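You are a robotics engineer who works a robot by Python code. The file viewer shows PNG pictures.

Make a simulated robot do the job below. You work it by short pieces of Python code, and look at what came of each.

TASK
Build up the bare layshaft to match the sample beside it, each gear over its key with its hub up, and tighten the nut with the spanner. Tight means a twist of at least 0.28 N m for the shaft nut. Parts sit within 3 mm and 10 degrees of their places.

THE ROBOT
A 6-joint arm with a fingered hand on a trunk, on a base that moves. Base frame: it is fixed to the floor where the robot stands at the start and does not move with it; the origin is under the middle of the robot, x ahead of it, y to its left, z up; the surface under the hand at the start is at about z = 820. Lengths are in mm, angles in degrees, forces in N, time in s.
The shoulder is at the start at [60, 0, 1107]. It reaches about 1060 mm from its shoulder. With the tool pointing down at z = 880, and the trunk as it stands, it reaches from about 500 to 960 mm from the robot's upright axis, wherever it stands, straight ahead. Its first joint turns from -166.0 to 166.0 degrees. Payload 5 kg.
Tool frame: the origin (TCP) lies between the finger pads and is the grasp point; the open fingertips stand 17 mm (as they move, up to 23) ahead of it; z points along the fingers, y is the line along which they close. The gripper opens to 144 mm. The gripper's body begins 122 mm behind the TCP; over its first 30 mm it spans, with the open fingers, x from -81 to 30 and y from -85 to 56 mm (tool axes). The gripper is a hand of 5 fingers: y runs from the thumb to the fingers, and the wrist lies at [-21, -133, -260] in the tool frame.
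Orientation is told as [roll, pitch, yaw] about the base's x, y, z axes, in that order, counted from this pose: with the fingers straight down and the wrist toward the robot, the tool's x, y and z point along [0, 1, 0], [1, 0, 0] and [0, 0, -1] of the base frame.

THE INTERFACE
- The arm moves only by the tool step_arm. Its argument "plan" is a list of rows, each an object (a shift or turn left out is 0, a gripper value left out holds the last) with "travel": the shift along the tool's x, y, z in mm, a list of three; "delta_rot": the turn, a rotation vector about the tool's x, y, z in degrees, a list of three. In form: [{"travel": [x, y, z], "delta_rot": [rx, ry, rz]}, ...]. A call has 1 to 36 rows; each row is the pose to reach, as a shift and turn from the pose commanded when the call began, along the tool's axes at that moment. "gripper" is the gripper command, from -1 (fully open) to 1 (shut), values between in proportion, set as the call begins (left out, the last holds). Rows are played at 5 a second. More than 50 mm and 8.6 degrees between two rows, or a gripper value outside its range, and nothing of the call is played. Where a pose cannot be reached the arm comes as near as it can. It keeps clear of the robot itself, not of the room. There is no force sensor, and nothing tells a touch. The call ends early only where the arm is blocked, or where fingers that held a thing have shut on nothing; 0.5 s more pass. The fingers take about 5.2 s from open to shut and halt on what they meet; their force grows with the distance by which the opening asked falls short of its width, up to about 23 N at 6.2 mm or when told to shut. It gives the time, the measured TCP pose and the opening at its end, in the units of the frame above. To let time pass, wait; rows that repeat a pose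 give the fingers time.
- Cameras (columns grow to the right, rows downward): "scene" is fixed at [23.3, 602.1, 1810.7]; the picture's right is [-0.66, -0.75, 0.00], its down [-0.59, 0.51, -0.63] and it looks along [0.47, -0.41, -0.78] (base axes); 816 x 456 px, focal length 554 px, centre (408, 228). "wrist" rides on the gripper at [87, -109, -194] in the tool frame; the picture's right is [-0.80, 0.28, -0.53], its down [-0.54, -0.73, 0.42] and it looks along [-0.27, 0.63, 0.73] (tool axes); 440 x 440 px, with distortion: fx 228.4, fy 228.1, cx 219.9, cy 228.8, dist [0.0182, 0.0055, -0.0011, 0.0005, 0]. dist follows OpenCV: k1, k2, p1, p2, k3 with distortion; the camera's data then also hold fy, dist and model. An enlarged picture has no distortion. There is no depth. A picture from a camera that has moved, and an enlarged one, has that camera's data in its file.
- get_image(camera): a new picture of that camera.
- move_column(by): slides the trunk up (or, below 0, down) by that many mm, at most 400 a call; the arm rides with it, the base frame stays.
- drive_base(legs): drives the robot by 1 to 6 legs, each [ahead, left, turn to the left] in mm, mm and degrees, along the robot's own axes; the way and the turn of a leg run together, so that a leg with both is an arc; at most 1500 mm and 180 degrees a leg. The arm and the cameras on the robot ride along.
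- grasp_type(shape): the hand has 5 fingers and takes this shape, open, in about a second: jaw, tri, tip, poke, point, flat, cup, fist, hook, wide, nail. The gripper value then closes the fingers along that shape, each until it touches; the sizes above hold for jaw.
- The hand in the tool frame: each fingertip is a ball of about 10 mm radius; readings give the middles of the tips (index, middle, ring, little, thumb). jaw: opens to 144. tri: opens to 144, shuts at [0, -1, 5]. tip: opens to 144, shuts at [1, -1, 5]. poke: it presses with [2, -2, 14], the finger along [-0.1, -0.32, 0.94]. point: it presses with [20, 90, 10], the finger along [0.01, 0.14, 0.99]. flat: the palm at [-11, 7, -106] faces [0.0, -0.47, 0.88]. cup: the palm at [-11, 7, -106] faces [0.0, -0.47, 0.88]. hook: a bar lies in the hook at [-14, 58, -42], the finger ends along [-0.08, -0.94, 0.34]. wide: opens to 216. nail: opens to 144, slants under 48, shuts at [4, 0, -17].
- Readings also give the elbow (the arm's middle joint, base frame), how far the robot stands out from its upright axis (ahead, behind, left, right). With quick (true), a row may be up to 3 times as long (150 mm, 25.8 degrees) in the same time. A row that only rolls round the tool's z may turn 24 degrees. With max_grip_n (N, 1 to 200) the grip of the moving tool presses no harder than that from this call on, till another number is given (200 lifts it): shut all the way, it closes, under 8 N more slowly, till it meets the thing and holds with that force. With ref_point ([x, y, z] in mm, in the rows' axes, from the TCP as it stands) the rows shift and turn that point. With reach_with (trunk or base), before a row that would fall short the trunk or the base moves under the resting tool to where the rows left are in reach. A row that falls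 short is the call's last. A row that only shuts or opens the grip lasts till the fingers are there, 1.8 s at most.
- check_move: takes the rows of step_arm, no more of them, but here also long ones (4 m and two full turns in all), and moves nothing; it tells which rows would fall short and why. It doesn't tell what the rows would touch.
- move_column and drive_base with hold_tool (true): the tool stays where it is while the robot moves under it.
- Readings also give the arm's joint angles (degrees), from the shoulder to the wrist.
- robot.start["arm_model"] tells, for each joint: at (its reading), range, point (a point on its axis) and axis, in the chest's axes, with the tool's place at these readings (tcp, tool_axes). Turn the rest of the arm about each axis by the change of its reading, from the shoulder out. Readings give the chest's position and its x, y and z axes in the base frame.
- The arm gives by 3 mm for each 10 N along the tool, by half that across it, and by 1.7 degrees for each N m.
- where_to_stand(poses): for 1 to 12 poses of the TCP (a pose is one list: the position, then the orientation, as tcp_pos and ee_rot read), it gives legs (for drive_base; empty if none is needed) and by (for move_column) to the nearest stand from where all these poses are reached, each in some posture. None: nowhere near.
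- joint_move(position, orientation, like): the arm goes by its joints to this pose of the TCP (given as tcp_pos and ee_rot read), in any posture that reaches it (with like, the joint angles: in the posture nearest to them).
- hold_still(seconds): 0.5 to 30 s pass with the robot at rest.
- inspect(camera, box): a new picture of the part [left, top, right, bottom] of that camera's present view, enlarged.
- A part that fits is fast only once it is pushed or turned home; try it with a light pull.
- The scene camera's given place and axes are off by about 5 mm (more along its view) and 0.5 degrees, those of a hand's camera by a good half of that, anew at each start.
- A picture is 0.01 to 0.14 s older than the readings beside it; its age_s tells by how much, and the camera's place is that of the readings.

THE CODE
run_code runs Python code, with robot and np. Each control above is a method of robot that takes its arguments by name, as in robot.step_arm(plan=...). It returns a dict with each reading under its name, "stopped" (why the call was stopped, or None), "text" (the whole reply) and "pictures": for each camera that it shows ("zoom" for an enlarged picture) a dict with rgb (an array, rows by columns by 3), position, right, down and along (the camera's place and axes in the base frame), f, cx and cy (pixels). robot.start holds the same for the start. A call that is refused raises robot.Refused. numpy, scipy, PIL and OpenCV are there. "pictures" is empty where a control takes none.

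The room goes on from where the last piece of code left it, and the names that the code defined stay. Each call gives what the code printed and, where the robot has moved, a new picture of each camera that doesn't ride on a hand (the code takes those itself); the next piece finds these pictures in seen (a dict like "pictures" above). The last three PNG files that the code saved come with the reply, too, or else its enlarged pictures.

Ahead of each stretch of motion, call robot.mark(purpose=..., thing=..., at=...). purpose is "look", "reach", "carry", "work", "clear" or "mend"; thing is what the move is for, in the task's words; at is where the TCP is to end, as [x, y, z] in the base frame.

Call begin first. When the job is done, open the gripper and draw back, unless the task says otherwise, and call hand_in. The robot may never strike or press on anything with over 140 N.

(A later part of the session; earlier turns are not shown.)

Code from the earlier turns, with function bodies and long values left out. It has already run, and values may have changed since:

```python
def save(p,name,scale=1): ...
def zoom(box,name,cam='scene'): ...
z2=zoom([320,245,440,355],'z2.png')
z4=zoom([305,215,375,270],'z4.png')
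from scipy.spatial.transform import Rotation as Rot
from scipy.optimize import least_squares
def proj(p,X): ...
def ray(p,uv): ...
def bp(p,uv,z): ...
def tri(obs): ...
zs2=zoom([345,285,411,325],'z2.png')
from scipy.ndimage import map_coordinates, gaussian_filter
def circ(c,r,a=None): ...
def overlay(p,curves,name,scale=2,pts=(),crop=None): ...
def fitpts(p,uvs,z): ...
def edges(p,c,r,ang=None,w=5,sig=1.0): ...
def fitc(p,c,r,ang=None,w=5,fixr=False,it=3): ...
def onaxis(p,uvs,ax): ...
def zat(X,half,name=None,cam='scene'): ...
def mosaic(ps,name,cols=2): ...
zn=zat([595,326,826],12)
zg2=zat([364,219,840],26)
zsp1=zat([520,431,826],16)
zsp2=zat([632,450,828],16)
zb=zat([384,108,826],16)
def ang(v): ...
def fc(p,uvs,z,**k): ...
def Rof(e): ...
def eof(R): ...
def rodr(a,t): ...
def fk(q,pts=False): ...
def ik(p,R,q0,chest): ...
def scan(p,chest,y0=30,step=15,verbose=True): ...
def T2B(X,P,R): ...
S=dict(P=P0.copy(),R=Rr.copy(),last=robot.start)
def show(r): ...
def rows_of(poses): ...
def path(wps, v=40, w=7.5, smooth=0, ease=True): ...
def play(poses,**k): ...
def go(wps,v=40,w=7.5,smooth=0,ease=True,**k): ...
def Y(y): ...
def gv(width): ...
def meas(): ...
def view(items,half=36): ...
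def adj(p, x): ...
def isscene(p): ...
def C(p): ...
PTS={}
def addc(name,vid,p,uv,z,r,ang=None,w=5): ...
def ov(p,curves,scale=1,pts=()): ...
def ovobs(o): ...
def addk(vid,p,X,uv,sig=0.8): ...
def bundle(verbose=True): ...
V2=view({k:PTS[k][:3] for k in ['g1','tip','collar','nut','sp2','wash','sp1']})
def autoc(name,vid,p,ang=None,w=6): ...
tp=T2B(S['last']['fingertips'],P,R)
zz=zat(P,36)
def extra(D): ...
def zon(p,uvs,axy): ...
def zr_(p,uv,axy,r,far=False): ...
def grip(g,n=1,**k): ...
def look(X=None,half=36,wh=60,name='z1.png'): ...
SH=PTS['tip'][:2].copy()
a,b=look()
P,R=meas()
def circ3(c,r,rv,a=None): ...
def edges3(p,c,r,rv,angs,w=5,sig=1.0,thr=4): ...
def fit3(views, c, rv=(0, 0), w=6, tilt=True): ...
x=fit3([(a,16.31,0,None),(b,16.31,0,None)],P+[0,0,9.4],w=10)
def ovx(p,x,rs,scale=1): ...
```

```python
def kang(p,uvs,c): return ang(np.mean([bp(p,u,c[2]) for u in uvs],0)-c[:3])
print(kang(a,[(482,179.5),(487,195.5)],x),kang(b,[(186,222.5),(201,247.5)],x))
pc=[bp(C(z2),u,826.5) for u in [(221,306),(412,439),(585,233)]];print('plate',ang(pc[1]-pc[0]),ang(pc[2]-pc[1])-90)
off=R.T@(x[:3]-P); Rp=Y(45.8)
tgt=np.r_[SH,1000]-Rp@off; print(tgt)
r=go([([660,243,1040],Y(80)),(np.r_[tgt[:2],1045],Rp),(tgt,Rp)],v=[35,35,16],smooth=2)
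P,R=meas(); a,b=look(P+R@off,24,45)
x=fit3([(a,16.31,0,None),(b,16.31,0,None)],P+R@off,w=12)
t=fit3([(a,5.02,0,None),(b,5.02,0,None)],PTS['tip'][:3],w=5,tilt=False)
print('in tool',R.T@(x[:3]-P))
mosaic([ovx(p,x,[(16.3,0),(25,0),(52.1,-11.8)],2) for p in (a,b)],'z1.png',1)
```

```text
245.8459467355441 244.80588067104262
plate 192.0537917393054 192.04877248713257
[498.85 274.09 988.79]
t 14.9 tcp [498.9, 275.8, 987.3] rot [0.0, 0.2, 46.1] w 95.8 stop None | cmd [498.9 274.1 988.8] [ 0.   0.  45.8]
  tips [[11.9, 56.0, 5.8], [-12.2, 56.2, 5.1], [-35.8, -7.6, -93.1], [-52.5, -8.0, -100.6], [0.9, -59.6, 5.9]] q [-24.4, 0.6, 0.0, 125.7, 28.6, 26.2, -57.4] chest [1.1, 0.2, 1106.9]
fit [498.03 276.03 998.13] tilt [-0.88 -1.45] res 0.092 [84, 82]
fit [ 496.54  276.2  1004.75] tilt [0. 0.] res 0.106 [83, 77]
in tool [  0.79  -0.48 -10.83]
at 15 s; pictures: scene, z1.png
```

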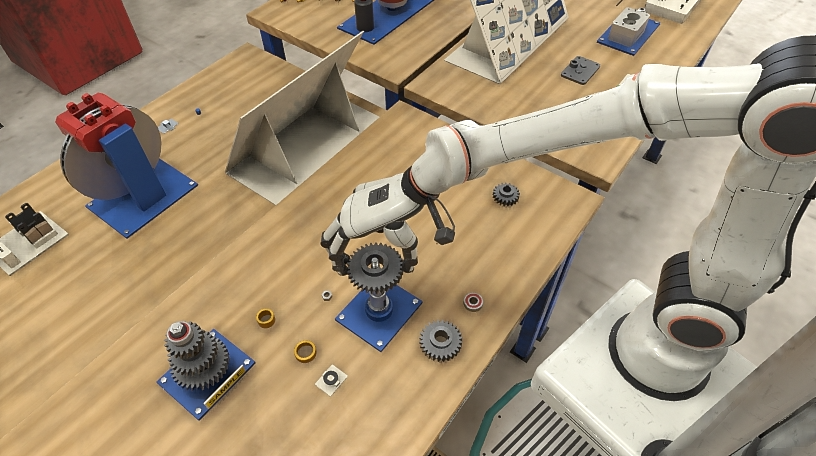

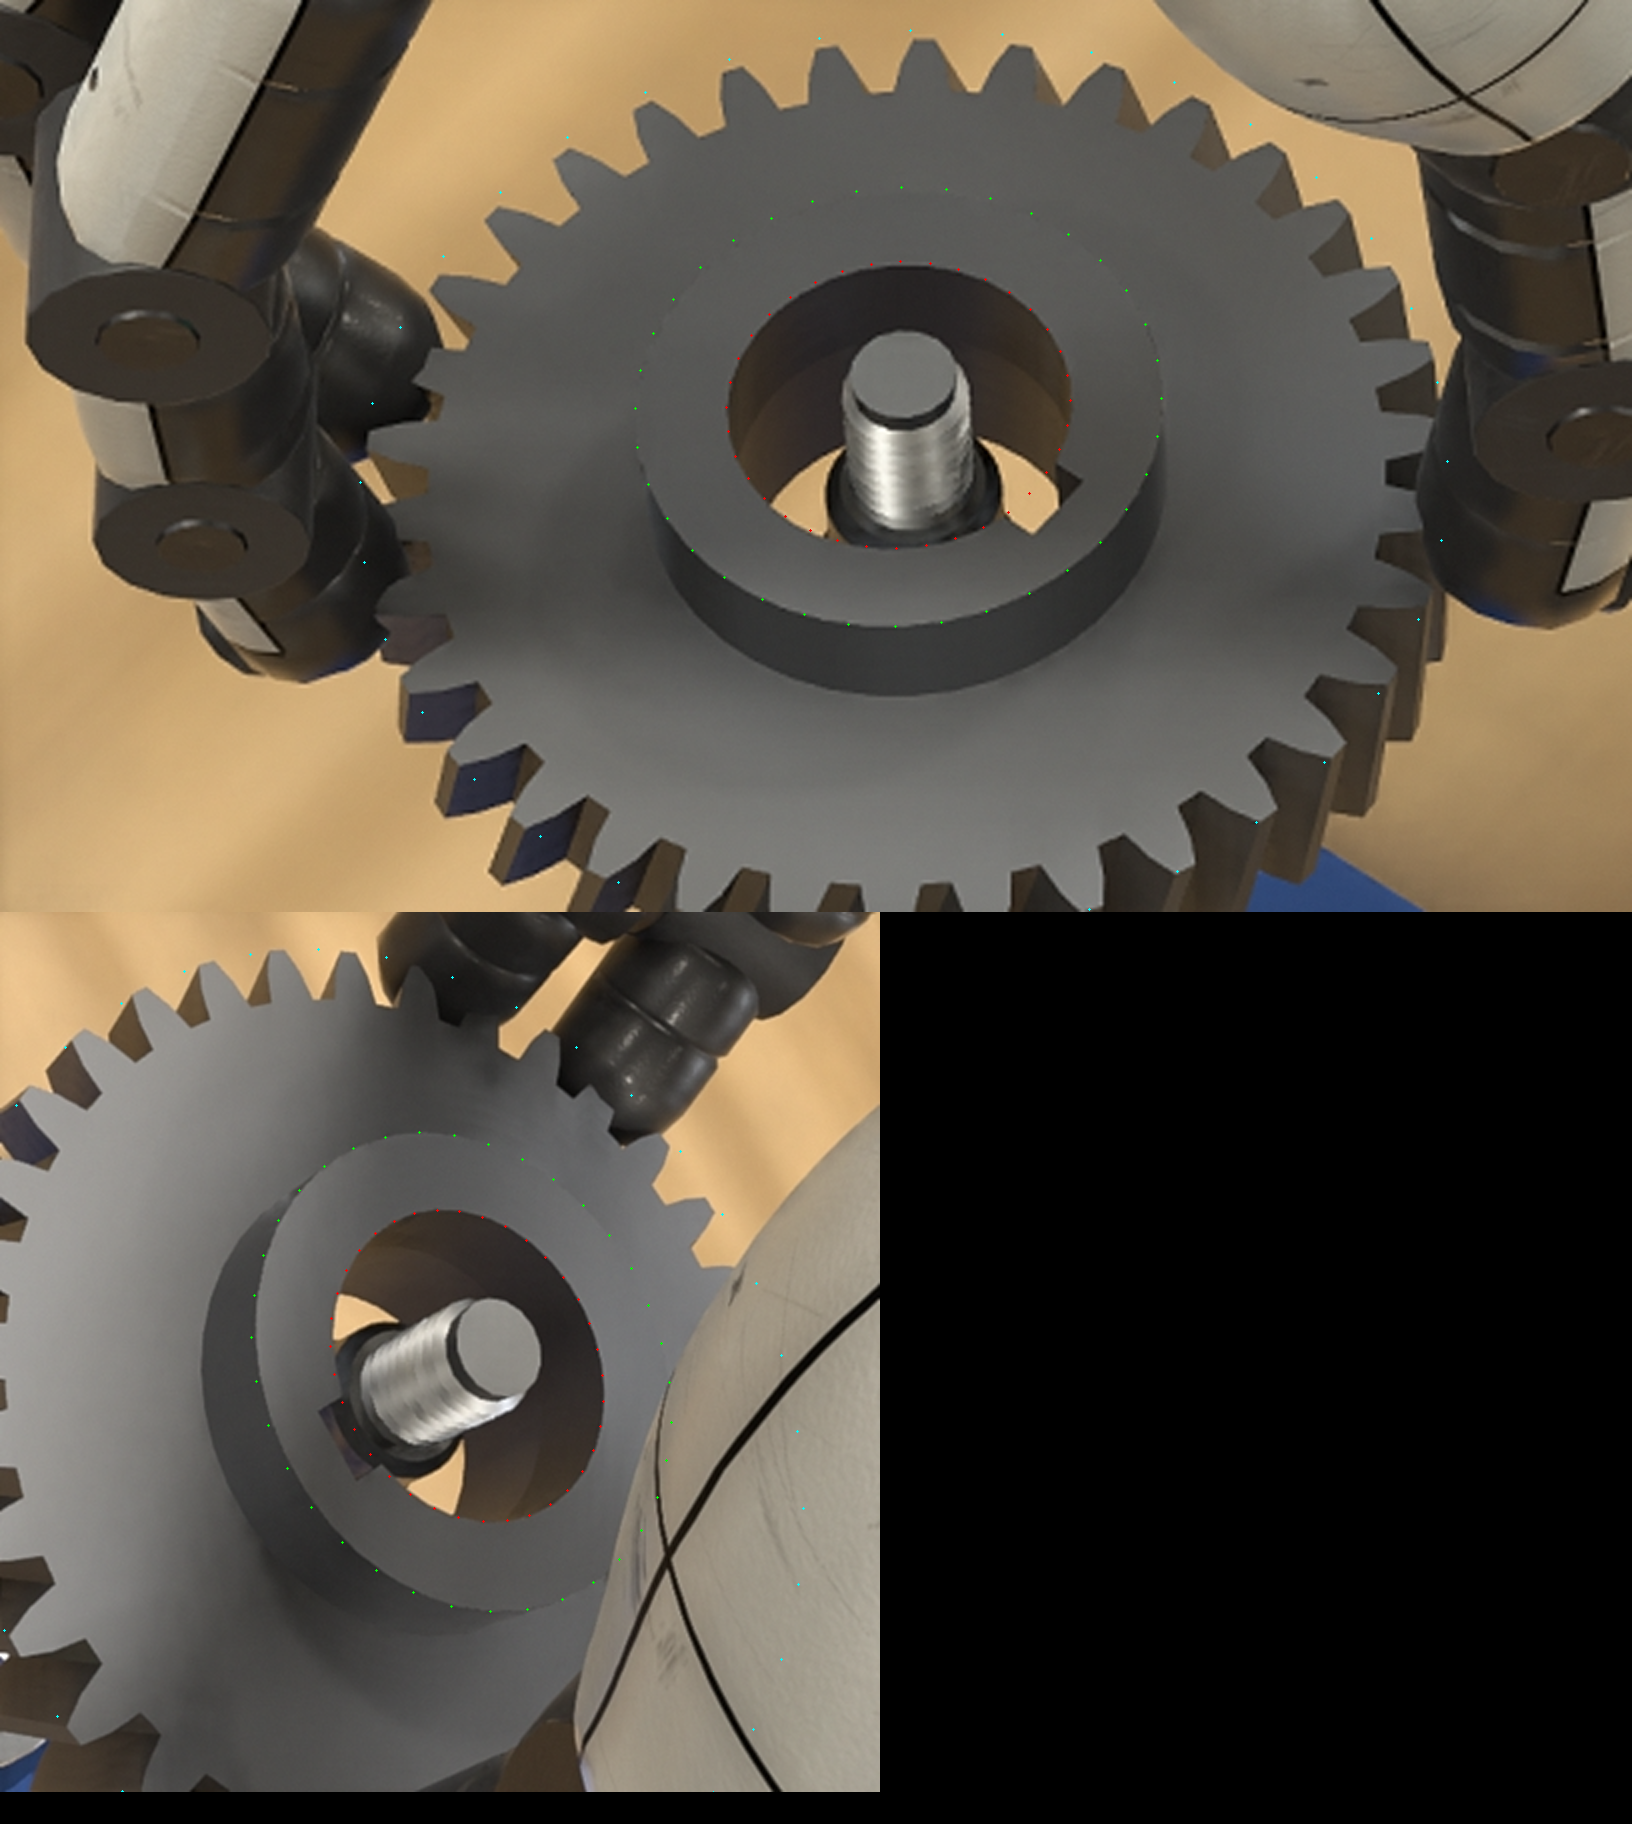

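```python
RAW={}
def look(X=None,half=36,wh=60,name='z1.png'):
    P,R=meas(); X=P if X is None else np.array(X)
    a=zat(X-[0,9,0],half); V=view(dict(z=list(X)+[wh])); RAW['a'],RAW['b']=a,V['z']
    if name: mosaic([a,V['z']],name)
    return C(a),C(V['z'])
a,b=look(x[:3]-[0,0,10],30,52,None)
PTS['h1']=np.r_[x[:3],16.31]
autoc('h1','s',RAW['a']);autoc('h1',3,RAW['b']); PTS['tip'][:3]=t[:3]; autoc('tip',3,RAW['b'],w=2.5)
bundle()
a,b=C(RAW['a']),C(RAW['b'])
x=fit3([(a,16.31,0,None),(b,16.31,0,None),(a,25,0,np.arange(70,220,4)),(b,25,0,np.arange(120,260,4))],x[:3])
t=fit3([(a,5.02,0,None),(b,5.02,0,None)],PTS['tip'][:3],w=3,tilt=False)
mosaic([ovx(p,x,[(16.3,0),(25,0),(52.1,-12)],2) for p in (a,b)],'z1.png',1)
```

```text
h1 s [497.16 267.79 998.13] 16.31 0.066 66
h1 3 [501.55 275.56 998.13] 16.27 0.066 68
tip 3 [ 500.07  275.5  1004.75] 5.03 0.054 64
  res tip* s 0.67
  res tip* s 1.04
  res tip* k 2.28
  res tip* s 1.54
  res tip* s 0.96
cost 17.7 {'s': array([-5.32,  1.17, -8.59, -0.15, -0.05,  0.35]), 'w': array([-1.39, -0.06, -3.24,  0.02, -0.27,  0.26])} [1.61 1.56 1.23 0.08 0.08 0.06 0.43 0.7  0.61 0.1  0.07 0.07]
g1 [693.05 236.26 847.97  16.31] [0.52 0.4  0.85]
g3 [ 540.49 -154.22  845.07   10.35] [0.7  0.57 1.02]
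g2 [363.1  230.24 847.97  13.33] [0.56 0.63 1.31]
ring [735.67  19.41 832.13  10.67] [0.68 0.46 0.97]
nut [597.09 335.19 829.43   6.25] [0.5  0.43 0.87]
sp2 [632.68 460.86 839.96  13.27] [0.61 0.55 0.93]
wash [442.91 438.22 833.49   6.55] [0.56 0.52 0.94]
tip [ 497.72  275.79 1003.28    5.04] [0.44 0.38 0.72]
collar [497.75 275.77 859.01  20.85] [0.44 0.38 0.8 ]
sp1 [521.2  442.42 833.72  16.3 ] [0.57 0.51 0.93]
brg [383.4  118.   831.43   8.84] [0.46 0.6  1.  ]
h1 [498.57 275.84 997.27  16.42] [0.56 0.4  0.88]
{0: array([-0.06,  0.02,  0.08, -0.04, -0.01, -0.  ]), 1: array([ 0.03,  0.02, -0.11,  0.02,  0.04,  0.07]), 2: array([-0.05, -0.06, -0.04,  0.02, -0.06, -0.04]), 3: array([-0.07,  0.08,  0.01, -0.02, -0.02,  0.  ])}
fit [498.42 275.94 997.72] tilt [-0.74 -0.56] res 0.067 [82, 85, 38, 34]
fit [ 497.37  275.92 1003.91] tilt [-0. -0.] res 0.072 [83, 77]
at 15 s; pictures: z1.png
```

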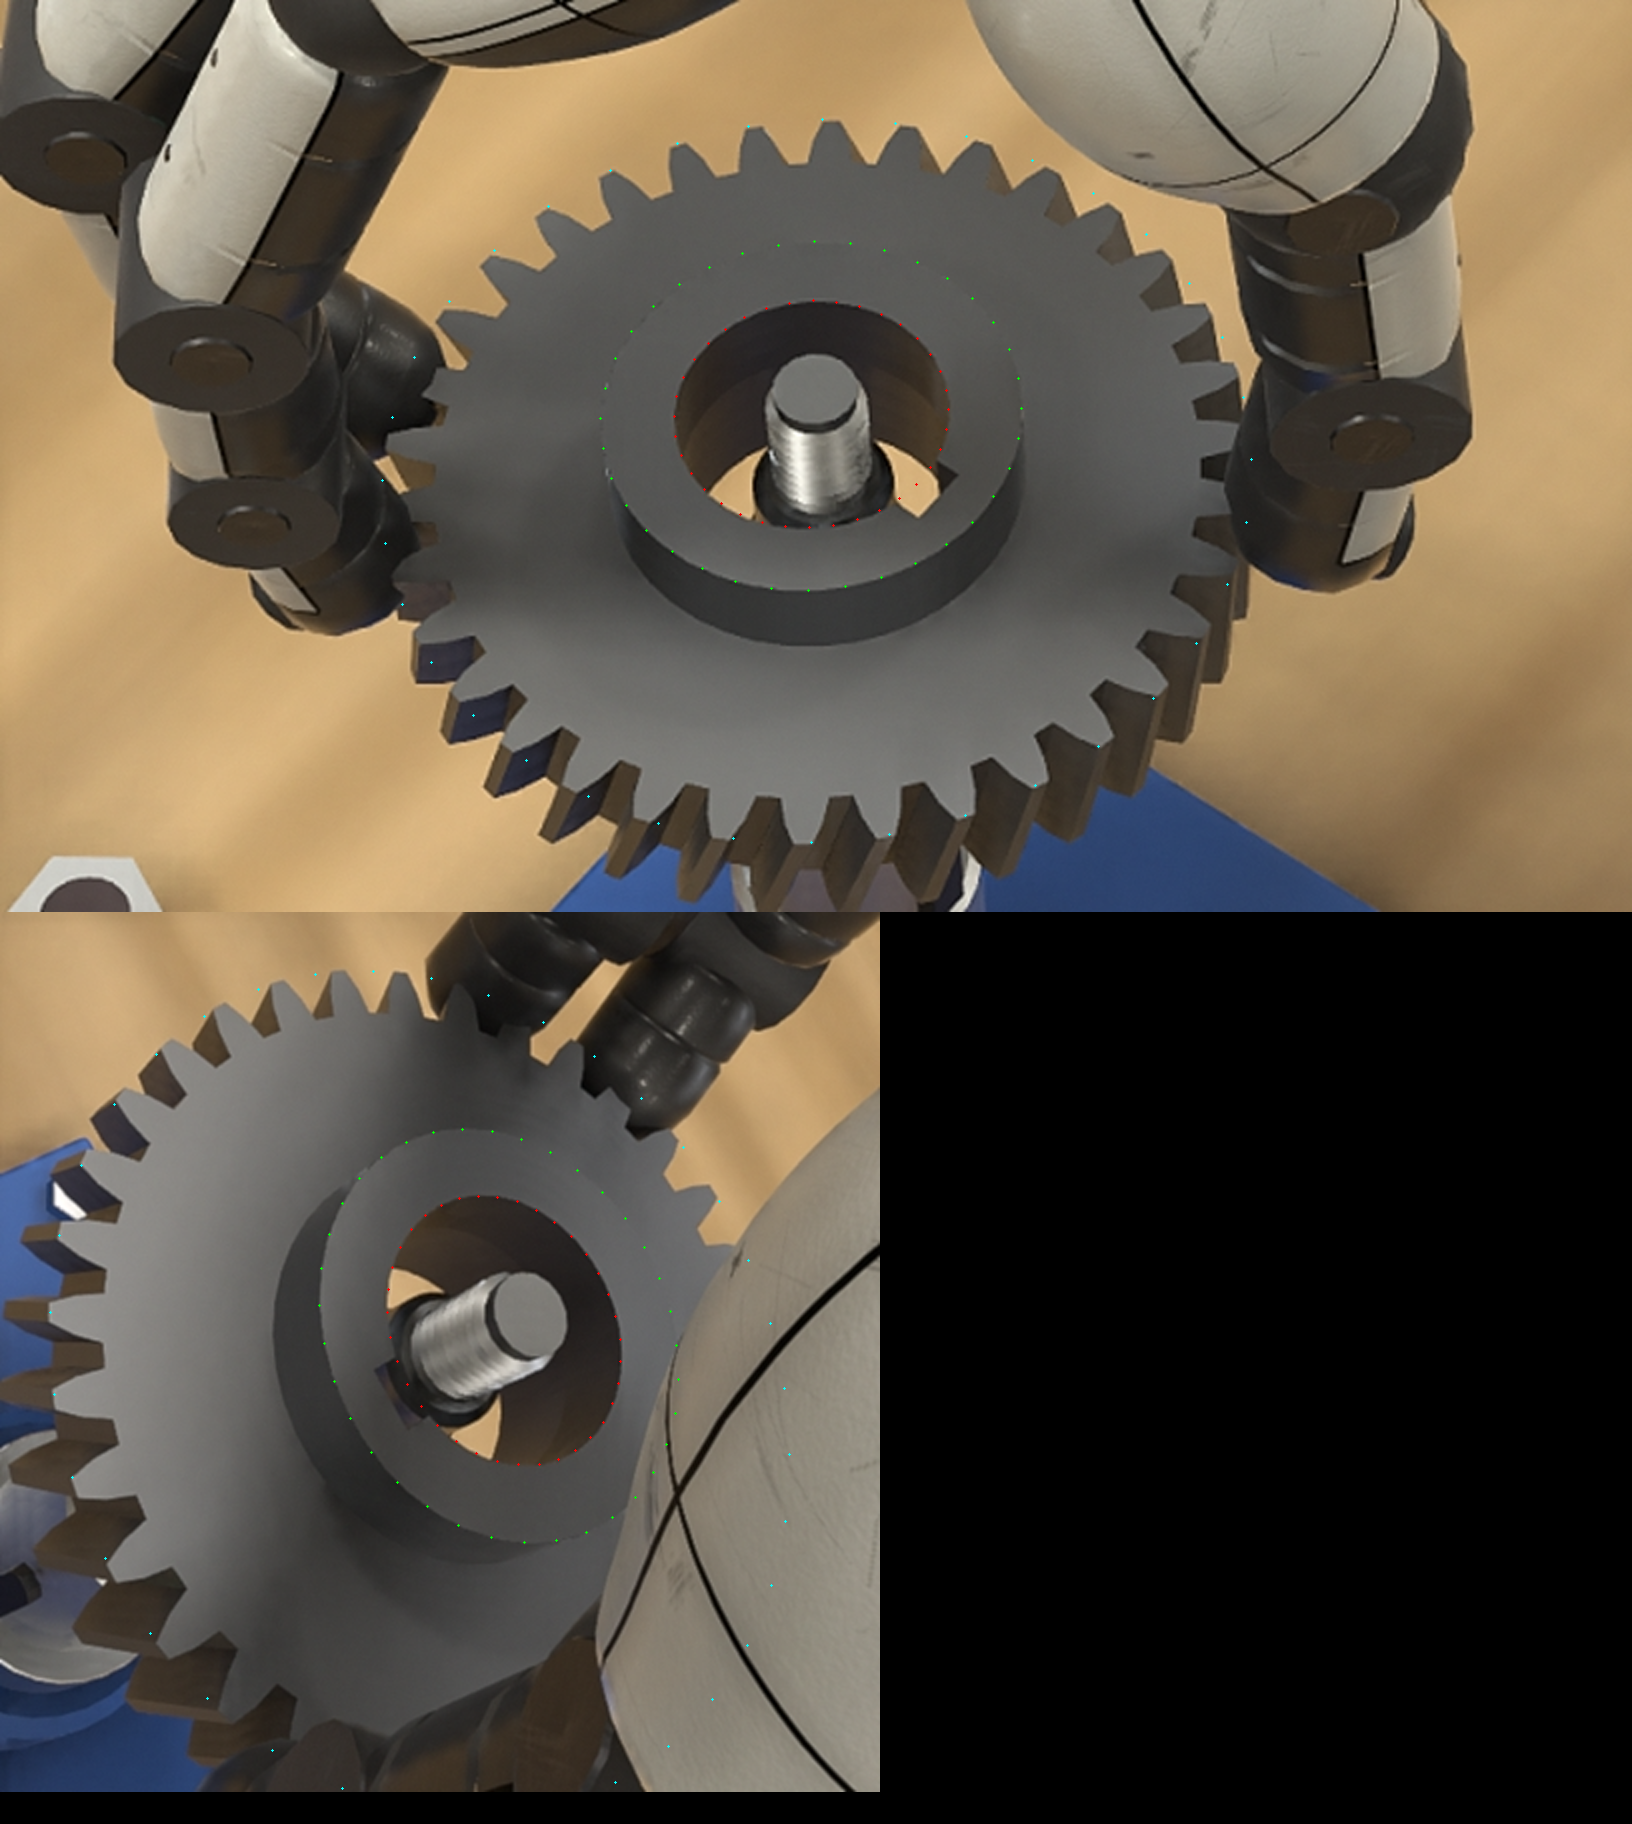

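```python
ka=kang(a,[(479,237),(460,259.5)],x);kb=kang(b,[(187.5,229),(204,259)],x);print(ka,kb)
def corr(x,target,dyaw=0,tk=1.0):
    # new commanded pose that takes the held ring (centre x[:3], tilt x[3:]) to target, level
    D=Rot.from_rotvec([0,0,dyaw],degrees=True).as_matrix()@Rot.from_rotvec([-x[3]*tk,-x[4]*tk,0],degrees=True).as_matrix()
    return np.array(target)+D@(S['P']-x[:3]),D@S['R']
SH=np.array([497.55,275.85])
r=go([corr(x,np.r_[SH,905+28],192.05-(ka+kb)/2,0.8)],v=16)
P,R=meas(); a,b=look(np.r_[SH,935],36,70,None)
x=fit3([(a,16.31,0,np.arange(20,270,4)),(b,16.31,0,np.arange(60,300,4)),(a,25,0,np.arange(70,220,4)),(b,25,0,np.arange(120,260,4))],np.r_[SH,933],w=8)
print('in tool',R.T@(x[:3]-P))
mosaic([ovx(p,x,[(16.3,0),(25,0),(52.1,-12)],1) for p in (a,b)],'z1.png',2)
```

```text
190.80342836803032 191.6041188689275
t 16.6 tcp [499.0, 274.4, 923.8] rot [0.6, 0.2, 46.6] w 95.2 stop None | cmd [497.9 274.1 924.1] [ 0.7 -0.1 46.6]
  tips [[12.6, 55.4, 5.7], [-12.4, 55.4, 4.8], [-35.2, -6.4, -92.9], [-52.5, -8.0, -100.6], [-0.1, -60.2, 4.5]] q [-23.7, 7.4, 0.0, 128.6, 51.4, 19.5, -78.4] chest [1.2, 0.3, 1106.9]
fit [499.34 273.44 932.44] tilt [-0.68  0.29] res 0.077 [58, 52, 38, 34]
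in tool [-0.82 -0.49 -8.64]
at 17 s; pictures: scene, z1.png
```

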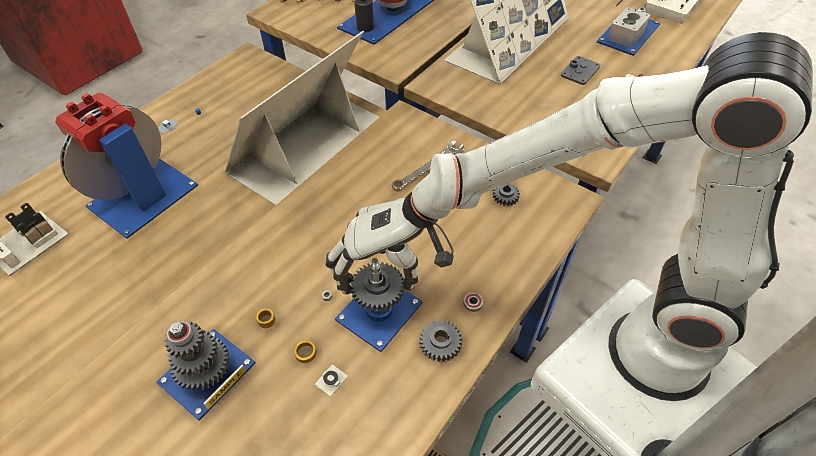

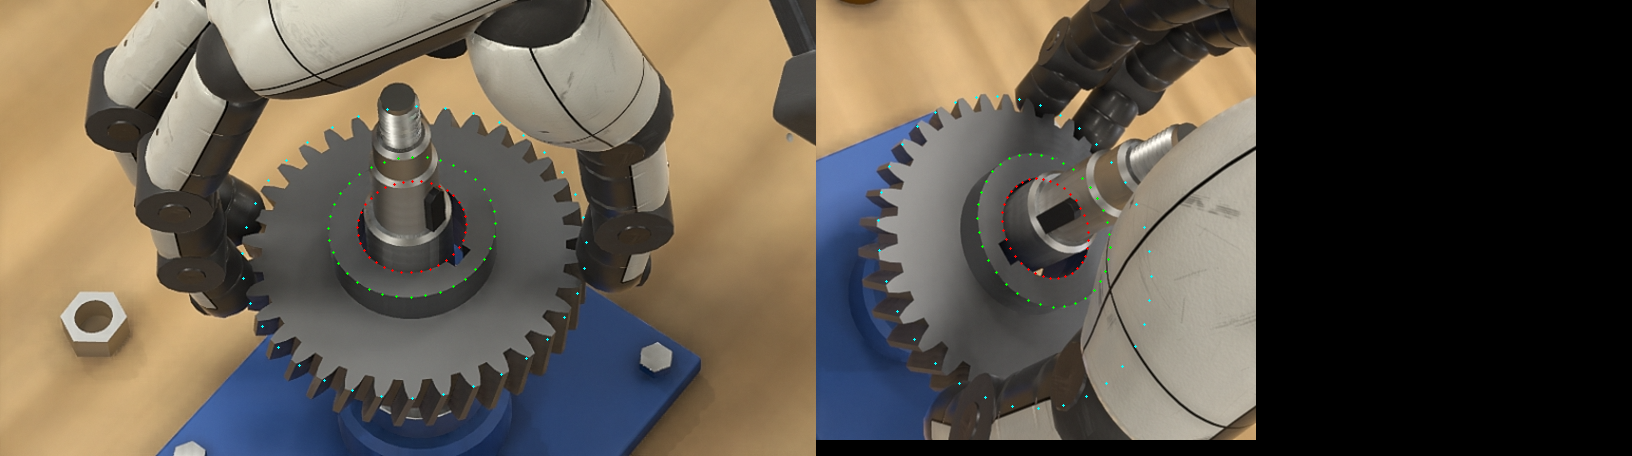

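```python
a,b=look(np.r_[SH,935],20,36,None)
xb=fit3([(b,16.31,0,np.arange(60,300,4)),(b,25,0,np.arange(120,260,4))],x[:3],w=5)
print('in tool',R.T@(xb[:3]-P))
xa=fit3([(a,16.31,0,np.arange(20,270,4)),(a,25,0,np.arange(70,220,4))],x[:3],w=5)
sr=[(5.04,1003.4),(8.5,984.0),(10.05,972.0),(13,945.8)]
f=RAW['b'];print(R.T@(f['position']-P),np.round(R.T@np.array([f['right'],f['down'],f['along']]).T,4).tolist())
mosaic([ov(p,[circ3(x[:3],16.3,[x[3],x[4],0],np.arange(0,360,5))]+[circ(np.r_[SH,z],r,np.arange(0,360,10)) for r,z in sr],2) for p in (a,b)],'z1.png',1)
```

```text
fit [498.69 273.42 933.59] tilt [-0.14  0.39] res 0.034 [50, 34]
in tool [-0.35 -0.96 -9.79]
fit [498.88 273.89 933.32] tilt [-0.23  0.27] res 0.045 [58, 37]
[  85.95 -110.31 -193.33] [[-0.7965, -0.5426, -0.2668], [0.2832, -0.7246, 0.6282], [-0.5342, 0.4248, 0.7309]]
at 17 s; pictures: z1.png
```

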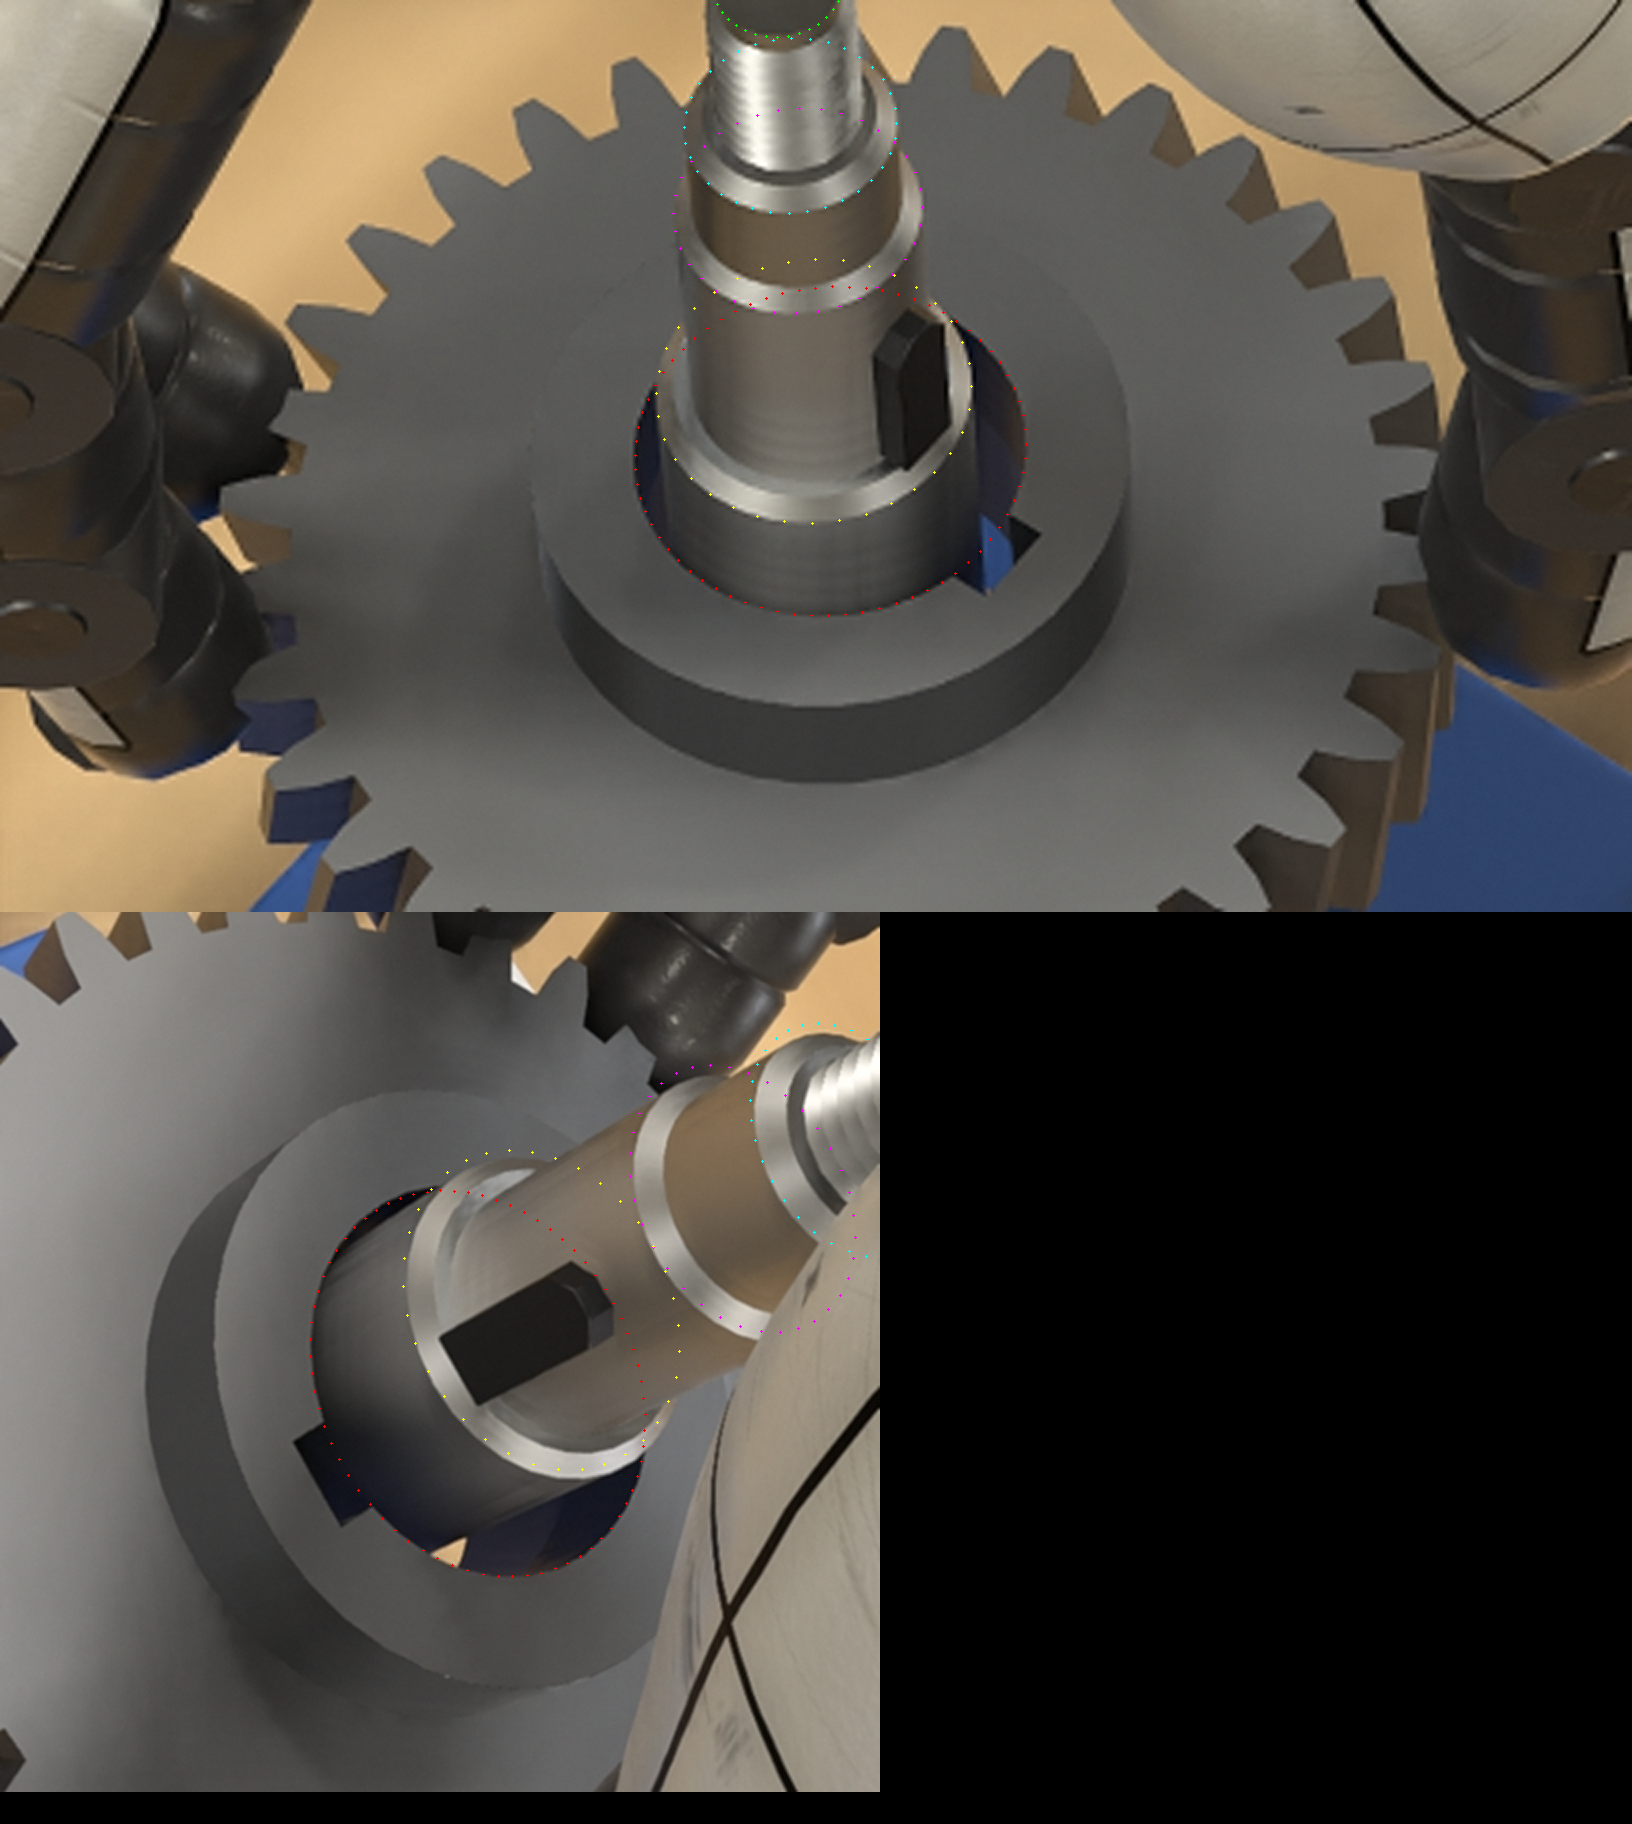

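```python
def reg(b,rs,w=8):
    # shift the hand camera so that the shaft's rings lie where they are known to be
    az=ang(b['position'][:2]-SH)
    t=fit3([(b,r,z-1003.4,np.arange(az-95,az+95,4) if z<1000 else None) for r,z in rs],np.r_[SH,1003.4],w=w,tilt=False)
    q=dict(b);q['position']=b['position']-(t[:3]-np.r_[SH,1003.4]);return q
b2=reg(b,sr[1:])
x=fit3([(a,16.31,0,np.arange(20,270,4)),(b2,16.31,0,np.arange(60,300,4)),(a,25,0,np.arange(70,220,4)),(b2,25,0,np.arange(120,260,4))],xa[:3],w=5)
ka=kang(a,[(520,267.5),(494,297)],x);kb=kang(b2,[(146.5,265),(171,307)],x);print(ka,kb)
dy=192.05-(ka+kb)/2
r=go([corr(x,np.r_[SH,903+28],dy),corr(x,np.r_[SH,884+28],dy)],v=[3,5])
P,R=meas(); a,b=look(np.r_[SH,935],36,70,None)
x=fit3([(a,25,0,np.arange(70,220,4)),(b,25,0,np.arange(120,260,4))],np.r_[SH,912],w=8,tilt=False)
print('in tool',R.T@(x[:3]-P))
mosaic([ovx(p,x,[(16.3,0),(25,0),(52.1,-12)],2) for p in (a,b)],'z1.png',1)
```

```text
fit [ 497.78  275.17 1003.11] tilt [ 0. -0.] res 0.039 [31, 39, 48]
fit [498.56 274.11 933.82] tilt [0.06 0.25] res 0.043 [59, 49, 37, 34]
192.97432493344098 192.55055007247145
t 18.1 tcp [497.3, 277.0, 902.6] rot [0.6, -0.2, 46.2] w 95.2 stop None | cmd [497.  275.8 902.2] [ 0.5 -0.2 45.9]
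  tips [[12.6, 55.4, 5.7], [-12.6, 56.2, 5.6], [-35.2, -6.4, -92.9], [-52.5, -8.0, -100.6], [-0.1, -60.2, 4.5]] q [-24.1, 9.7, 0.0, 129.7, 64.3, 16.9, -89.6] chest [1.3, 0.2, 1106.9]
fit [497.65 275.79 911.6 ] tilt [-0.  0.] res 0.086 [38, 33]
in tool [-1.   -0.6  -9.02]
at 18 s; pictures: scene, z1.png
```

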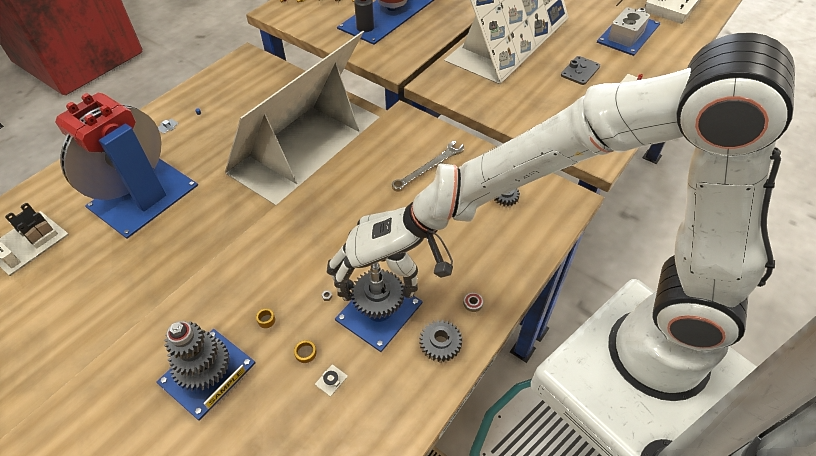

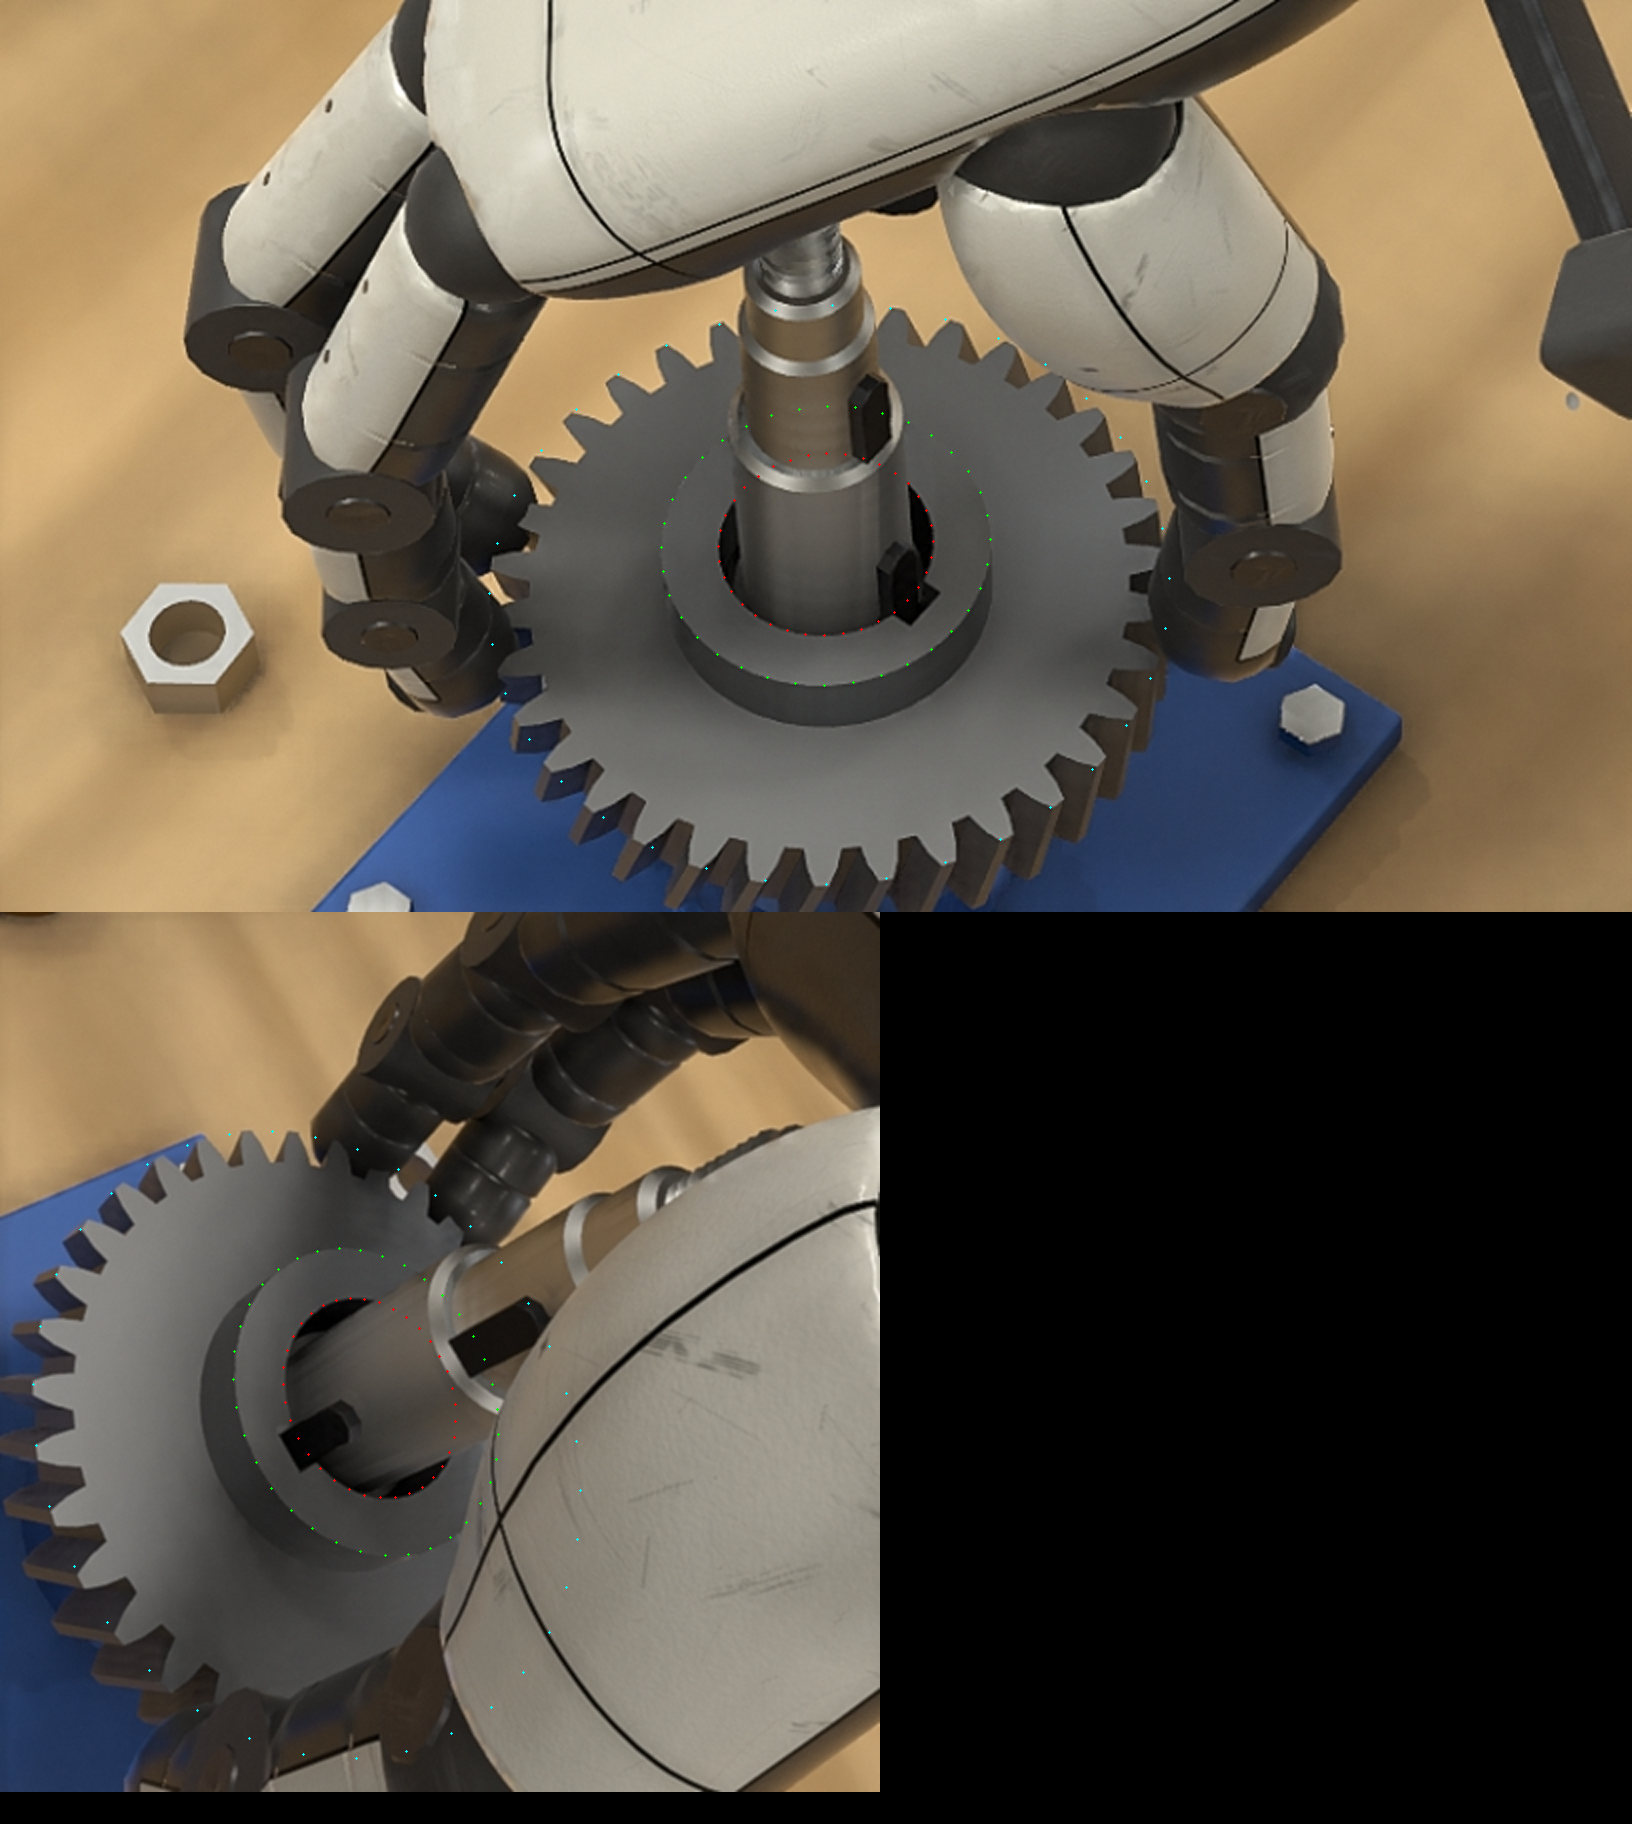

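```python
r=go([(S['P']-[0,0,6],S['R'])],v=3)
robot.mark(purpose='clear',thing='large gear',at=[float(v) for v in S['P']])
r=grip(gv(112))
P,R=meas(); a,b=look(np.r_[SH,900],30,50,None)
x=fit3([(a,25,0,np.arange(70,220,4)),(b,25,0,np.arange(120,260,4))],np.r_[SH,887],w=8,tilt=False)
mosaic([ovx(p,x,[(16.3,0),(25,0),(52.1,-12)],1) for p in (a,b)],'z1.png',2)
```

```text
t 18.9 tcp [497.8, 274.7, 896.9] rot [0.5, -0.2, 46.2] w 95.2 stop None | cmd [497.  275.8 896.2] [ 0.5 -0.2 45.9]
  tips [[12.6, 55.4, 5.7], [-12.6, 56.2, 5.6], [-35.2, -6.4, -92.9], [-52.5, -8.0, -100.6], [-0.1, -60.2, 4.5]] q [-24.1, 10.4, 0.0, 129.8, 67.0, 16.6, -92.3] chest [1.4, 0.3, 1106.9]
t 20.4 tcp [496.8, 275.1, 895.6] rot [0.6, -0.3, 46.2] w 113.1 stop None | cmd [497.  275.8 896.2] [ 0.5 -0.2 45.9]
  tips [[13.4, 66.1, 5.3], [-12.6, 65.6, 5.6], [-35.5, -9.8, -79.7], [-51.6, -11.1, -90.9], [0.0, -67.2, 4.9]] q [-24.1, 10.5, 0.0, 129.8, 67.9, 16.5, -93.2] chest [0.9, 0.1, 1106.9]
fit [498.11 274.98 886.12] tilt [0. 0.] res 0.075 [37, 33]
at 20 s; pictures: scene, z1.png
```

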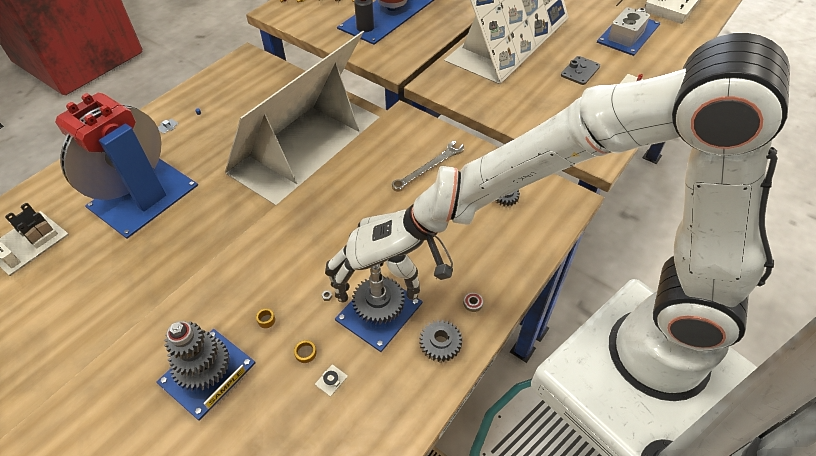

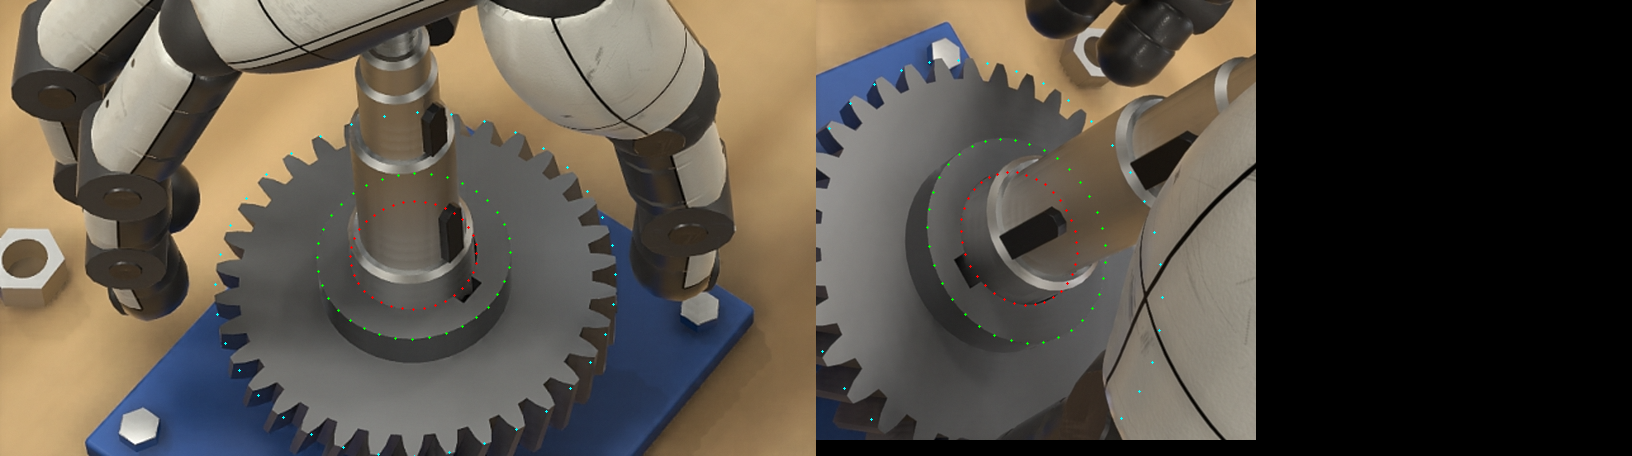

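```python
p=PTS['sp1'][:2]
robot.mark(purpose='reach',thing='wide spacer',at=[float(p[0]),float(p[1]),836])
r=go([(np.r_[S['P'][:2],1045],Y(46)),(np.r_[p-[3,25],1030],Y(44)),(np.r_[p,930],Y(44)),(np.r_[p,858],Y(44))],v=[35,42,42,28],smooth=1.6,gripper=gv(62))
P,R=meas(); a,b=look(PTS['sp1'][:3],24,40,None)
x=fit3([(a,16.3,0,None),(b,16.3,0,None)],PTS['sp1'][:3],tilt=False); print(R.T@(x[:3]-P))
tp=T2B(S['last']['fingertips'],P,R)
mosaic([ov(q,[circ(x[:3],16.3,np.arange(0,360,15))],pts=tp) for q in (a,b)],'z1.png',2)
```

```text
t 23.8 tcp [522.4, 443.7, 856.7] rot [0.0, 0.2, 44.1] w 61.4 stop None | cmd [521.2 442.4 858. ] [ 0.  0. 44.]
  tips [[12.3, 40.2, 5.3], [-13.1, 40.7, 5.0], [-34.3, -9.7, -78.3], [-52.0, -12.4, -86.9], [0.3, -42.6, 4.4]] q [-41.3, 28.7, 0.0, 109.7, 17.9, 5.7, -22.9] chest [0.2, 2.4, 1105.9]
fit [523.03 441.54 829.97] tilt [ 0.   -1.38] res 0.062 [90, 87]
[-1.99 -0.96 26.73]
at 24 s; pictures: scene, z1.png
```

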